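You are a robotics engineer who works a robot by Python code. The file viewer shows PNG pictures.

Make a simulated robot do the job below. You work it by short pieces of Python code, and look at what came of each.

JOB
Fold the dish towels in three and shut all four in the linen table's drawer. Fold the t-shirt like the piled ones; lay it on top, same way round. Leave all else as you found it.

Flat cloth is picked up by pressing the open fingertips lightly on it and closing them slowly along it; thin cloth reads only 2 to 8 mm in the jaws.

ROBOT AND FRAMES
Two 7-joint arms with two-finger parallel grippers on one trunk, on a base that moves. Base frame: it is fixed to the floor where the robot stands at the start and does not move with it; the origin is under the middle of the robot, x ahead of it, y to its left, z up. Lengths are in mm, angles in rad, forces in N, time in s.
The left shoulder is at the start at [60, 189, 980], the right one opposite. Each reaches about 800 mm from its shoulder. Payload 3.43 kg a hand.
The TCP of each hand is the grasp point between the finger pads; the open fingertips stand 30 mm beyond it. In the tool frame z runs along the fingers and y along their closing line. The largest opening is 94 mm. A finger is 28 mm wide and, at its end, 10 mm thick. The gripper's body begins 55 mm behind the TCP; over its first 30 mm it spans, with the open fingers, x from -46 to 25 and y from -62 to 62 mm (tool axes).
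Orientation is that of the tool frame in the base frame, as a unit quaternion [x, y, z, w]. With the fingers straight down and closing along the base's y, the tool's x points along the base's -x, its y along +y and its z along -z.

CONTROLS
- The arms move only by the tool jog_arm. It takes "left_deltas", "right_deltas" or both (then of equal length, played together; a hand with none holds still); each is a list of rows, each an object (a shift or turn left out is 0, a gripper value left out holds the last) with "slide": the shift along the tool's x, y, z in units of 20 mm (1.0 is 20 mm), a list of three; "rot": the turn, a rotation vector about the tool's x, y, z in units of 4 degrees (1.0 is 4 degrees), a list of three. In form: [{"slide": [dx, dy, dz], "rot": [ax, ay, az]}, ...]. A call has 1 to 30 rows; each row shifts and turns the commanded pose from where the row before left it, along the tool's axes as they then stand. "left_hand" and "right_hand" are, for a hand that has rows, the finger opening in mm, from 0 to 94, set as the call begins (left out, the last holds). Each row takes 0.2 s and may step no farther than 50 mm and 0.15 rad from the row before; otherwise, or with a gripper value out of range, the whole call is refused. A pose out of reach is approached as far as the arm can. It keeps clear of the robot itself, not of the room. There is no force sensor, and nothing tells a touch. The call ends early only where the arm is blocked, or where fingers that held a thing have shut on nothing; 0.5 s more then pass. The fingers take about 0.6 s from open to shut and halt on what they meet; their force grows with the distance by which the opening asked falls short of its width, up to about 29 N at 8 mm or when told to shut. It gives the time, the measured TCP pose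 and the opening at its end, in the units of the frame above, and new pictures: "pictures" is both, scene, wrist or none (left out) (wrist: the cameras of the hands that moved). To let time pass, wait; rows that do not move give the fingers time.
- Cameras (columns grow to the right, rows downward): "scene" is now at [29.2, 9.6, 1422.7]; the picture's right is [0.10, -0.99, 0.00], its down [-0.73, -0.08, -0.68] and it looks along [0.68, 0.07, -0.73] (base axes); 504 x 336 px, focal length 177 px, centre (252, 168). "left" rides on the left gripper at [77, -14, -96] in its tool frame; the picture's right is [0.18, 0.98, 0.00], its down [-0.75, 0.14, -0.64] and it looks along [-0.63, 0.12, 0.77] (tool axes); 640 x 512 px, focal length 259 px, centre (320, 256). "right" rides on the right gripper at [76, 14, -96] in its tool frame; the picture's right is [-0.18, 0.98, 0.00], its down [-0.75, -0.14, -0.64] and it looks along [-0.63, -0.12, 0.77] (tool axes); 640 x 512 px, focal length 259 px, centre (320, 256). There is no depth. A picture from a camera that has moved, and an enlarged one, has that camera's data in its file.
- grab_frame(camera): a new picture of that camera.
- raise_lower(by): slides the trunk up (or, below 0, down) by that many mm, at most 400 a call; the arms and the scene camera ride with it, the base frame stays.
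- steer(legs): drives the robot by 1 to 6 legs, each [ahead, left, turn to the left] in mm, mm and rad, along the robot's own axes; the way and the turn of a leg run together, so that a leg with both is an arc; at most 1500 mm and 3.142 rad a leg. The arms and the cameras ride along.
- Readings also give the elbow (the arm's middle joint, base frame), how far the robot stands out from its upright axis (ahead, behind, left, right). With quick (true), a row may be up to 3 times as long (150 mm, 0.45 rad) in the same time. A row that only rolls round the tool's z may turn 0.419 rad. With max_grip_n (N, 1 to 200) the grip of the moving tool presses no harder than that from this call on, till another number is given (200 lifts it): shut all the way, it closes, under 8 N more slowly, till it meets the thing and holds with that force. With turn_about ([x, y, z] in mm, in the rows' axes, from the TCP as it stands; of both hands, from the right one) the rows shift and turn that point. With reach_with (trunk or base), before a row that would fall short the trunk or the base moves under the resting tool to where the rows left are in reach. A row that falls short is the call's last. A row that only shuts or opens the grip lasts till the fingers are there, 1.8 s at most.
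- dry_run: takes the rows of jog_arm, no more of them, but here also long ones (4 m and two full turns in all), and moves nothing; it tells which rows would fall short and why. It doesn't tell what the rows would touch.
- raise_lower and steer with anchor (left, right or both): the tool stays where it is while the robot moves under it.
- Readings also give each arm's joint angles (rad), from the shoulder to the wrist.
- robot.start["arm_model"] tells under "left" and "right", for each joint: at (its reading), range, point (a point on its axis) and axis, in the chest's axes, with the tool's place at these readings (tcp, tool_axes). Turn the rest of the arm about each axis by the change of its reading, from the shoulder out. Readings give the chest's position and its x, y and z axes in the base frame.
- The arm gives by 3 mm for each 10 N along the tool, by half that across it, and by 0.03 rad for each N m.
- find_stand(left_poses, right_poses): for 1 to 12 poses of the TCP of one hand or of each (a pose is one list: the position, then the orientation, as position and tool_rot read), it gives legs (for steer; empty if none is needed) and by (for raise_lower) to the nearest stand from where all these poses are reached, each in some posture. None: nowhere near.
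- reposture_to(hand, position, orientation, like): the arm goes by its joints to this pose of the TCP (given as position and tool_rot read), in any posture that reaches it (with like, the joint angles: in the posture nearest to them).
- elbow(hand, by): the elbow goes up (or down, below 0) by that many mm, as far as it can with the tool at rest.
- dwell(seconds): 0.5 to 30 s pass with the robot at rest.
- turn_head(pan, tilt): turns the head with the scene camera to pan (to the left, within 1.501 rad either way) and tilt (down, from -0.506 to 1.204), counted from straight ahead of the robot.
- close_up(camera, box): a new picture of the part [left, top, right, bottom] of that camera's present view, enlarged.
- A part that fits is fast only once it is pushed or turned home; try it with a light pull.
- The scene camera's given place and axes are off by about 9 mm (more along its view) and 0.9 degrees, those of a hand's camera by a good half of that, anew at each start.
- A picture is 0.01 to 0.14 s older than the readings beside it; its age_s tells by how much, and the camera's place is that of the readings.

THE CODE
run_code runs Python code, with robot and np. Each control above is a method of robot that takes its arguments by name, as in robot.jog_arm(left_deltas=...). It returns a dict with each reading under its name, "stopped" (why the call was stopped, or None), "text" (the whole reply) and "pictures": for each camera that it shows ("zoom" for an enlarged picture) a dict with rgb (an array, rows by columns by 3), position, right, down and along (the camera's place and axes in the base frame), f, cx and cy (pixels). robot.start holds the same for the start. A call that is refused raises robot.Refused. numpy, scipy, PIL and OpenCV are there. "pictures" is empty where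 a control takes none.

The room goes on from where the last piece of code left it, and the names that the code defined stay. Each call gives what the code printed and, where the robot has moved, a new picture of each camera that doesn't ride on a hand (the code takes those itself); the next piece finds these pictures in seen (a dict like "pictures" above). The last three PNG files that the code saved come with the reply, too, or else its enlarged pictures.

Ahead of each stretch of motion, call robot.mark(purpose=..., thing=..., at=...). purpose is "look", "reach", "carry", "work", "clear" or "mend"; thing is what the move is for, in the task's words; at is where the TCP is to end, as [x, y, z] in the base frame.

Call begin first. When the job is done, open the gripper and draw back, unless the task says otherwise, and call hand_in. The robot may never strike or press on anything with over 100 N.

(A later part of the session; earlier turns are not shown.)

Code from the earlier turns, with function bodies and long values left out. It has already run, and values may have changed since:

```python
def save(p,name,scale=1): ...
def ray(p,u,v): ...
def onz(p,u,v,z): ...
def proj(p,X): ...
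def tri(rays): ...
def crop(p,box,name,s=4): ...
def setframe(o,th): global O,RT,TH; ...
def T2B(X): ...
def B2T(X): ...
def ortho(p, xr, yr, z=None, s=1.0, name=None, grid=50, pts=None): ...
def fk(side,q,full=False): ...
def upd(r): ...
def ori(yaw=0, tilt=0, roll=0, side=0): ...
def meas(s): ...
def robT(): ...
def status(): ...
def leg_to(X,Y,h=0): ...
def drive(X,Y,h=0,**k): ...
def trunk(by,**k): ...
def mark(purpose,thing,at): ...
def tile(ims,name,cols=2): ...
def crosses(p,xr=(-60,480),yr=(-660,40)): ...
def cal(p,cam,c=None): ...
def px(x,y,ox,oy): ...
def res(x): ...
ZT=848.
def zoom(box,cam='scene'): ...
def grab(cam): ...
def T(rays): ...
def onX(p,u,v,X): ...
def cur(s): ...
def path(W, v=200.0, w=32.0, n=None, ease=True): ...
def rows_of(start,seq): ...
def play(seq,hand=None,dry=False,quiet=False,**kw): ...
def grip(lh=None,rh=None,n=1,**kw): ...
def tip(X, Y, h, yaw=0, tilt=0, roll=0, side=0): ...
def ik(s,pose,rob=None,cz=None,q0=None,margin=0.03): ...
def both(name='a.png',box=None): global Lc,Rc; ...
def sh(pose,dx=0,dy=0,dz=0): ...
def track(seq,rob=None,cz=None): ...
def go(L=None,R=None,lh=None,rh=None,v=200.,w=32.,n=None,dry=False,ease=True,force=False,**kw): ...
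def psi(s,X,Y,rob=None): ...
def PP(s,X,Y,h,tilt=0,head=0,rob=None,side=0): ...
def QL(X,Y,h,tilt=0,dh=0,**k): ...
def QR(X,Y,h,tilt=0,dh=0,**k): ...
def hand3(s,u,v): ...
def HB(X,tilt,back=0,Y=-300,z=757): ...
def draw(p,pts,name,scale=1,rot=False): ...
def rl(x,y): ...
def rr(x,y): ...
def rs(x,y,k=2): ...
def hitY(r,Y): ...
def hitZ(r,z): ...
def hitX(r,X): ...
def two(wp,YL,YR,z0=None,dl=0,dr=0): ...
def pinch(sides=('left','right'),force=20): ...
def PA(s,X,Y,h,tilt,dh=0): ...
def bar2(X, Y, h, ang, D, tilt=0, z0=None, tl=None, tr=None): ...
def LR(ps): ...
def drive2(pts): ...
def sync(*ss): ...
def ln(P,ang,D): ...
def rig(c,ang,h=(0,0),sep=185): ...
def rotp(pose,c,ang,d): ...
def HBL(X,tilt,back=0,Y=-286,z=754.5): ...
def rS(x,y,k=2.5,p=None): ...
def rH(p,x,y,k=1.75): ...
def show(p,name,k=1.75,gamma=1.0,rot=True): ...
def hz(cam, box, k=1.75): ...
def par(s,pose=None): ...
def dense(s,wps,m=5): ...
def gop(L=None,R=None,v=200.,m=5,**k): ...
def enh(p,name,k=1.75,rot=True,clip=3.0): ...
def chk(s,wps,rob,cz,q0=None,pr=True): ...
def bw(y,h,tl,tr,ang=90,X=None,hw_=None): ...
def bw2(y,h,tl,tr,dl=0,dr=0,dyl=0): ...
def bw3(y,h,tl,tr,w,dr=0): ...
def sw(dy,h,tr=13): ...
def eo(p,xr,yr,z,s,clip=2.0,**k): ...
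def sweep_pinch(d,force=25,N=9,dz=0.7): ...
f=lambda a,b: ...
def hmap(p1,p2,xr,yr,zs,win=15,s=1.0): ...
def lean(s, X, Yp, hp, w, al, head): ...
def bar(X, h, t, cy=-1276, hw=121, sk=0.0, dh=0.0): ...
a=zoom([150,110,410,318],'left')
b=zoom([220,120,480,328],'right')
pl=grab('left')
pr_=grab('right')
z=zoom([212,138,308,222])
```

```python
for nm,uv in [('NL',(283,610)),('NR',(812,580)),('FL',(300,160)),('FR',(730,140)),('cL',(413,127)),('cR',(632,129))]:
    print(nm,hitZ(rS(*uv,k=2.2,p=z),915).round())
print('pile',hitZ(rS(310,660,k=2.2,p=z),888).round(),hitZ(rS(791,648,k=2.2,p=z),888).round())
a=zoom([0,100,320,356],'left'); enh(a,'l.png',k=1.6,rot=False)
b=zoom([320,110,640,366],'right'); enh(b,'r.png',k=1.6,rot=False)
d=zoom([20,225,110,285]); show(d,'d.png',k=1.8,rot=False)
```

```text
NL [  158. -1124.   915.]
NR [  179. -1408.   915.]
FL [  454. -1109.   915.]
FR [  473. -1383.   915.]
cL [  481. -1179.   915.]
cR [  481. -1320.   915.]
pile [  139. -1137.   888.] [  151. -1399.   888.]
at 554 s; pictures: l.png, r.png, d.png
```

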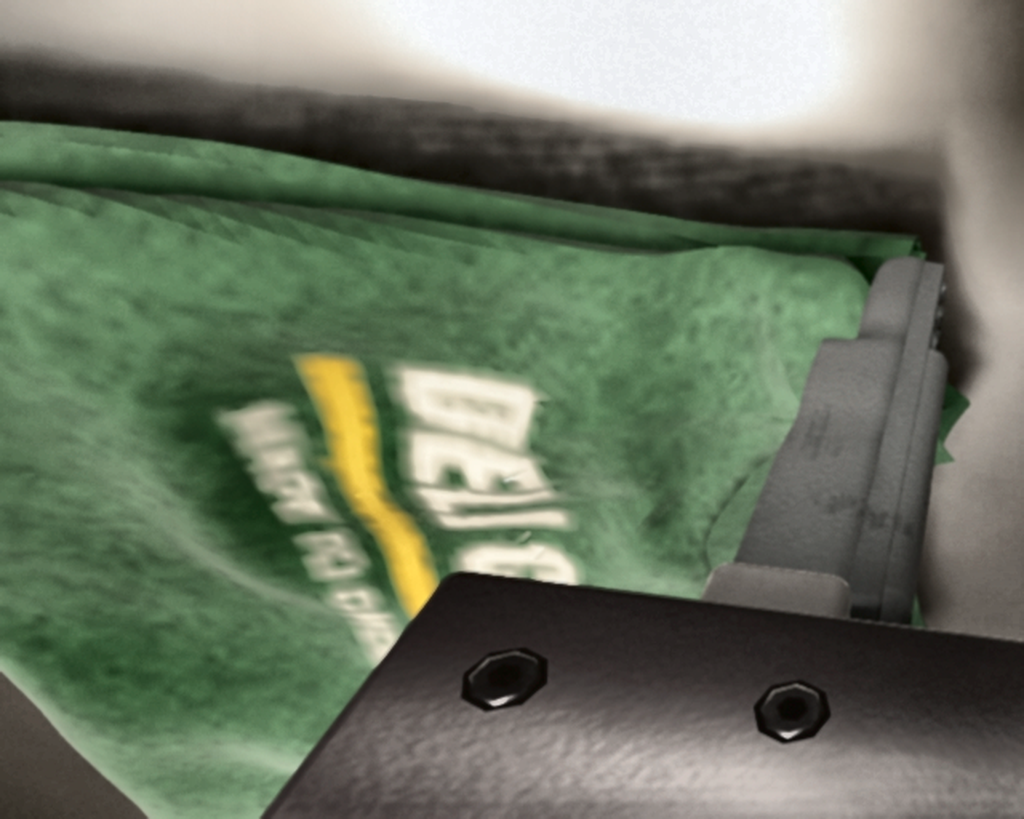

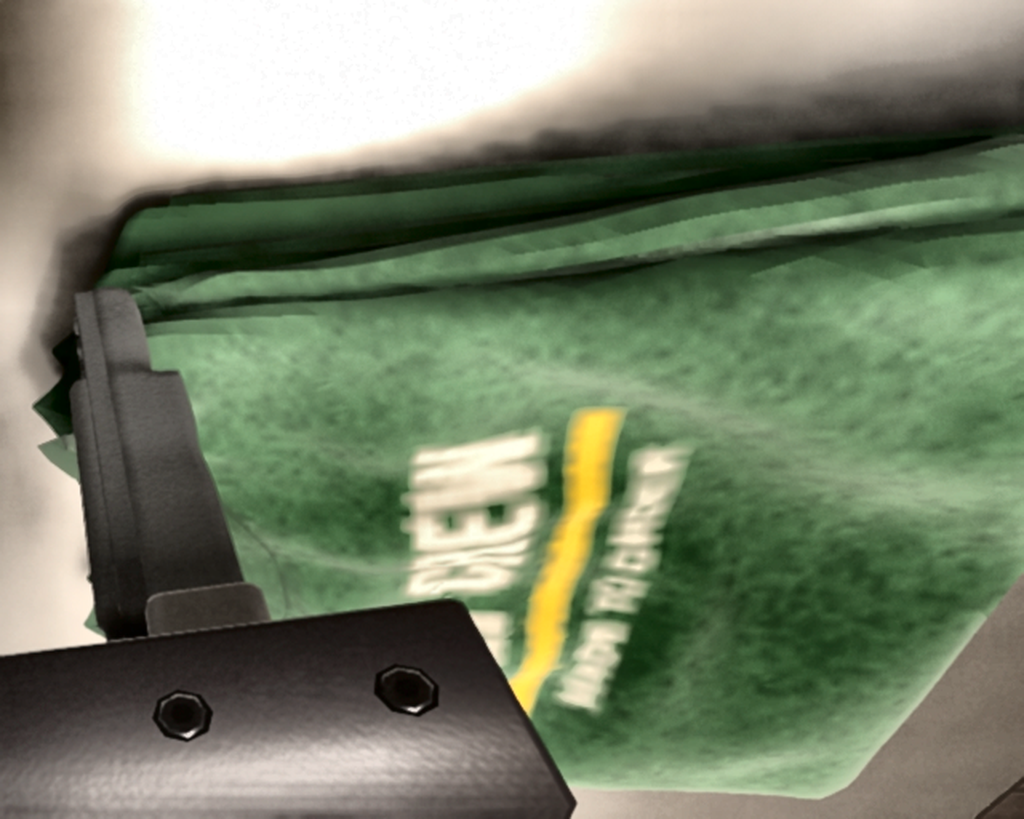

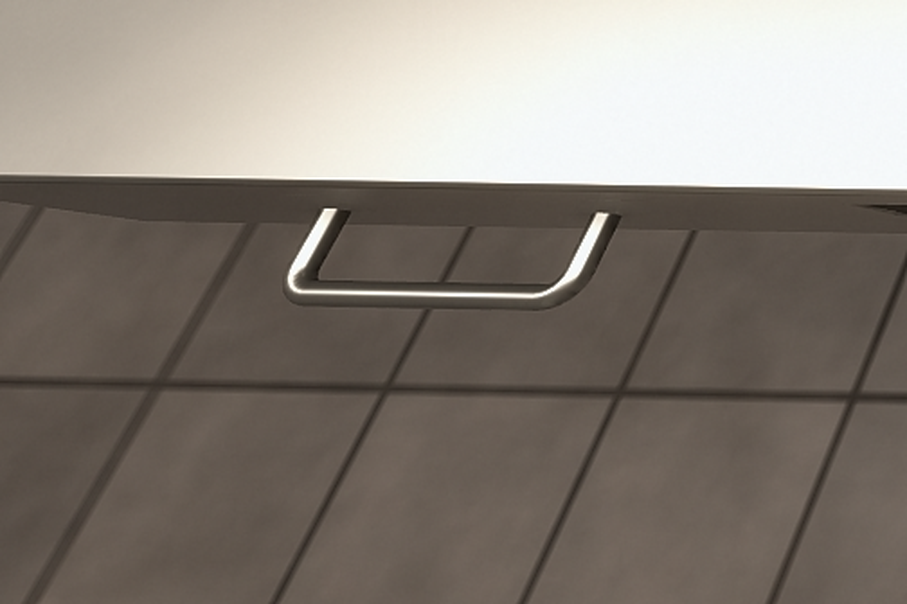

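```python
mark('clear','t-shirt',(200,-1030,ZT+310))
r=gop(L=[(350,-1045,240,8,-89),(200,-1030,280,5,-90)],R=[(355,-1478,240,8,91),(200,-1495,280,5,90)],v=200,lh=90,rh=90)
print(status())
ps=grab('scene'); show(ps,'s.png',k=2.0,rot=False)
pl=grab('left'); pr_=grab('right')
show(pl,'l.png',k=1.4,rot=False)
show(pr_,'r.png',k=1.4,rot=False)
```

```text
t=556.5 left at [  199.475 -1029.396  1157.3  ] err [ 2.06   0.995 -0.743] rot err [-0.3 -0.4  0.2] w 89.7
t=556.5 right at [  198.078 -1494.197  1154.9  ] err [ 0.663  0.412 -0.842] rot err [-0.2 -0.   0. ] w 89.4
t 556.5 robot [ -148.363 -1263.714     0.013] chest z 1293.0
  left [  199.475 -1029.396  1157.3  ] z-axis [ 0.092  0.008 -0.996] y-axis [0.996 0.003 0.092] w 89.7 q [0.143, 0.145, 0.234, 2.274, 0.021, 0.394, -1.74]
  right [  198.078 -1494.197  1154.9  ] z-axis [ 0.086 -0.016 -0.996] y-axis [-0.996 -0.001 -0.086] w 89.4 q [0.164, 0.07, 0.358, 2.22, -0.005, 0.405, -1.721]
None
at 557 s; pictures: scene, s.png, l.png, r.png
```

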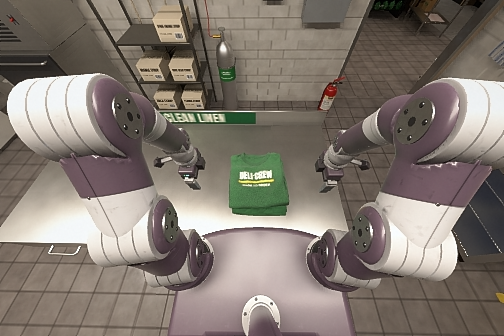

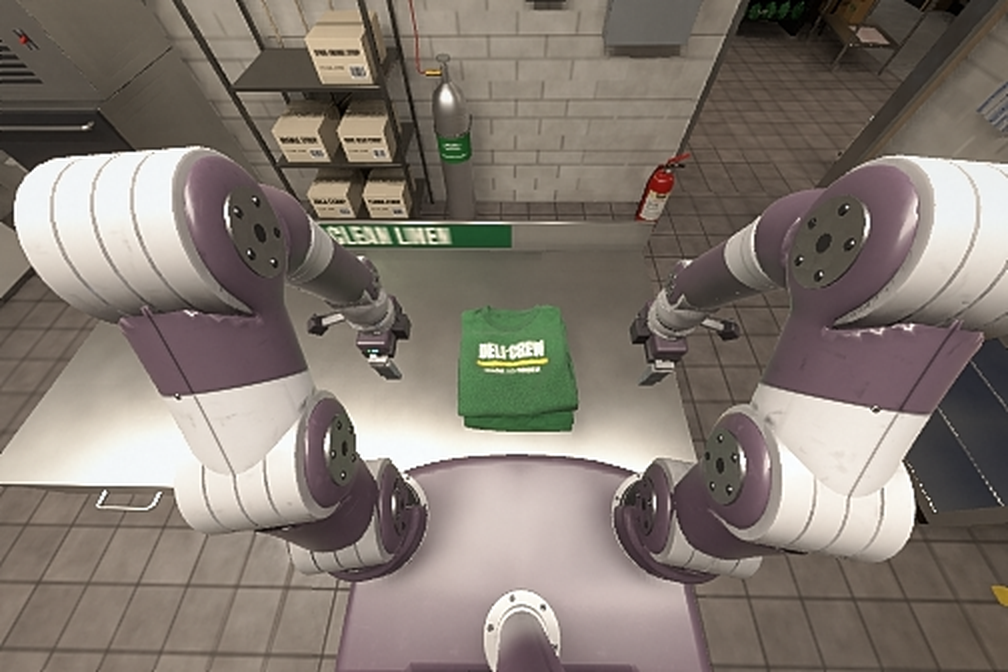

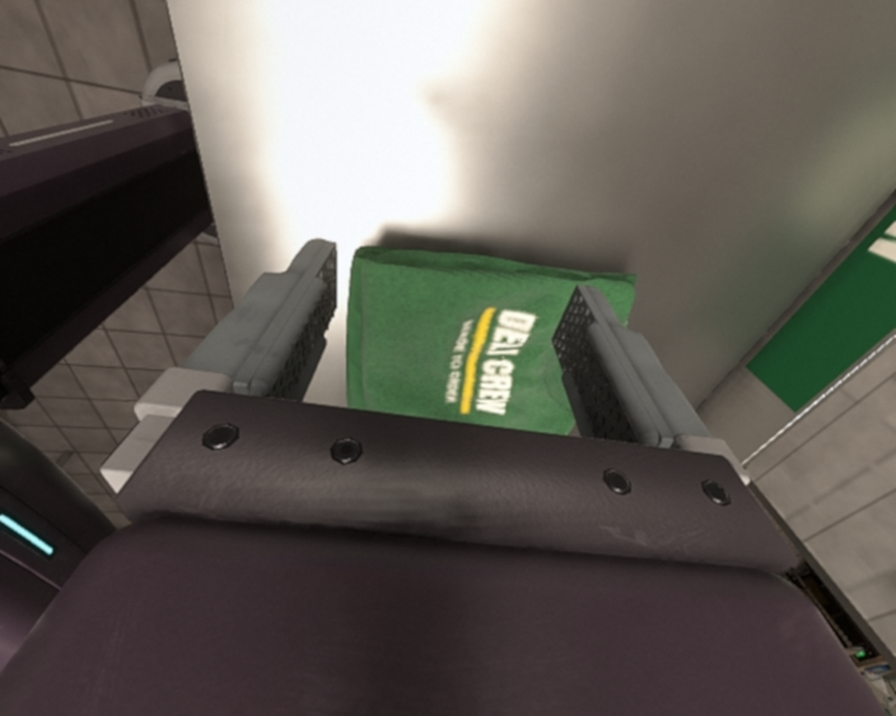

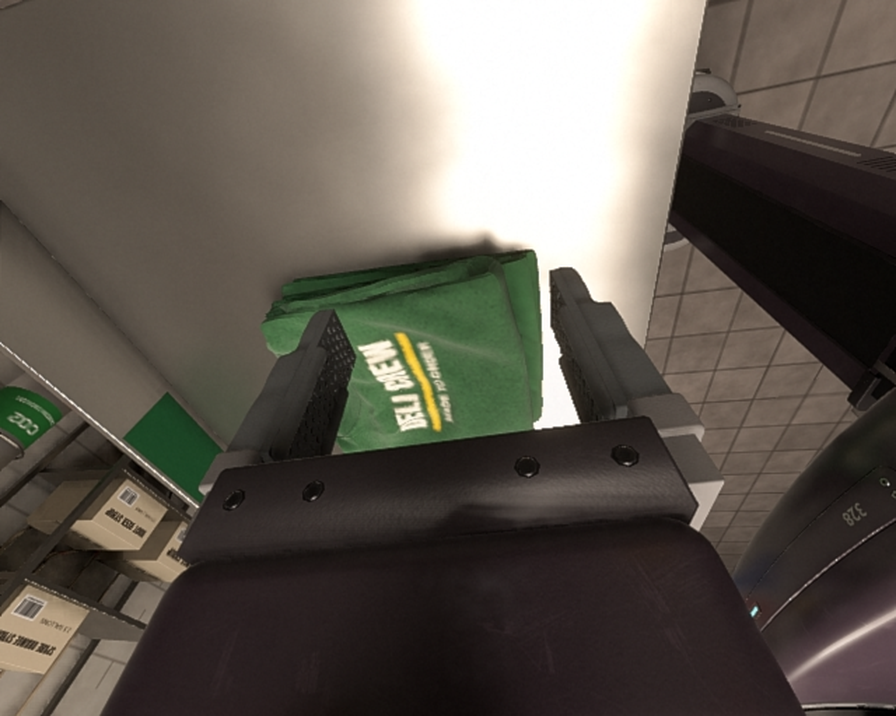

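```python
a=zoom([230,150,470,342],'left'); enh(a,'l.png',k=1.6,rot=False)
b=zoom([170,150,410,342],'right'); enh(b,'r.png',k=1.6,rot=False)
b2=zoom([300,160,400,240],'right'); enh(b2,'r2.png',k=1.4,rot=False)
```

```text
at 557 s; pictures: l.png, r.png, r2.png
```

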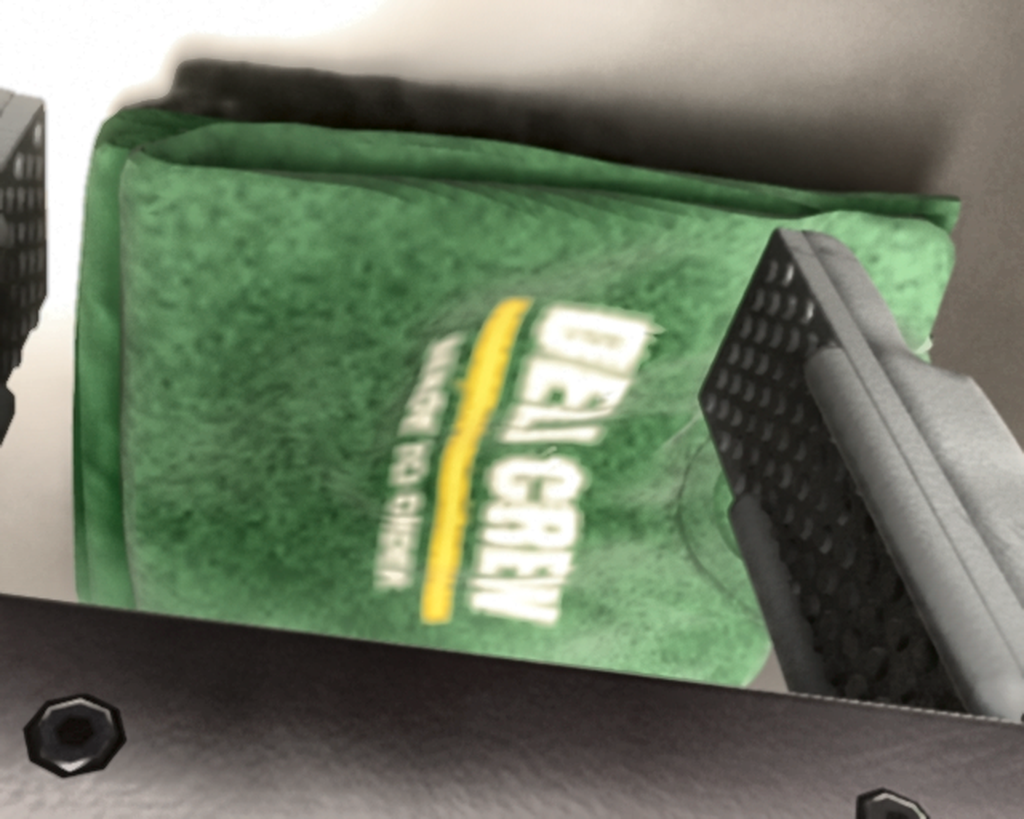

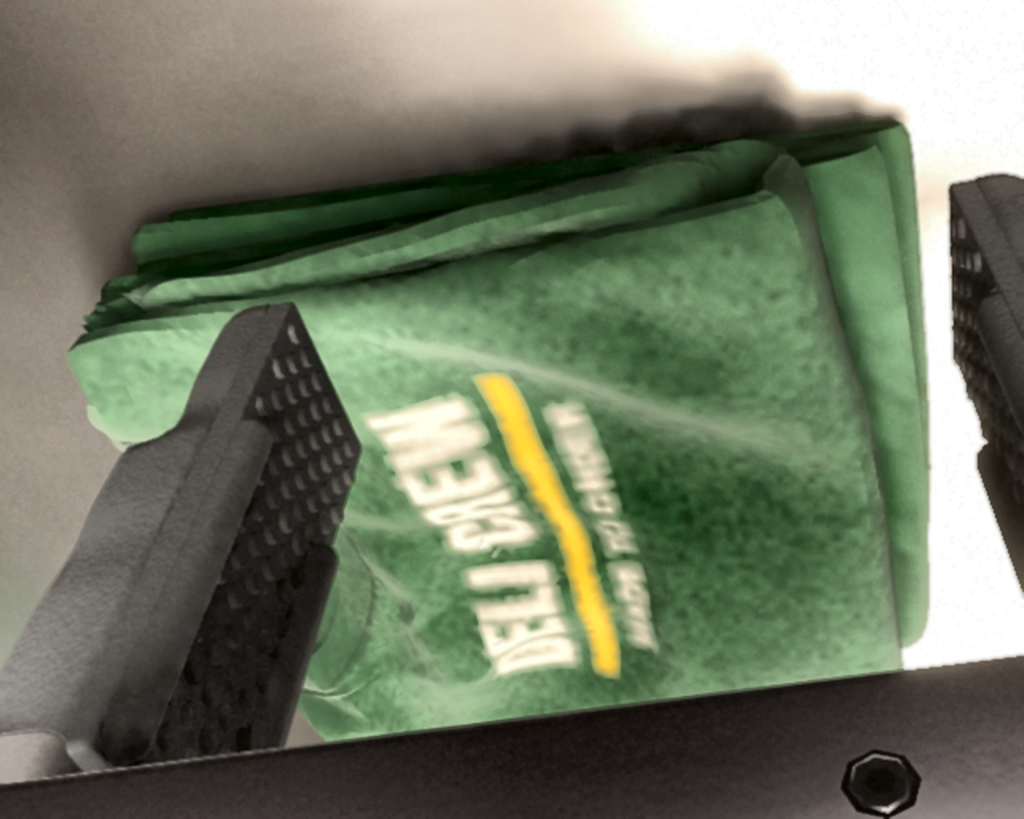

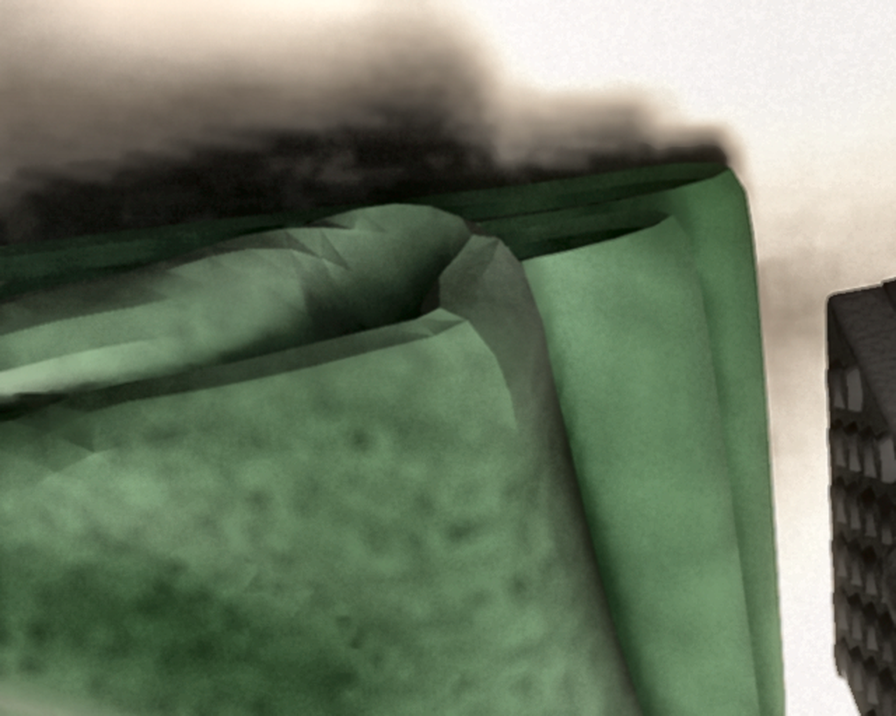

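Request:
hand_in()

```text
Handed in.
```

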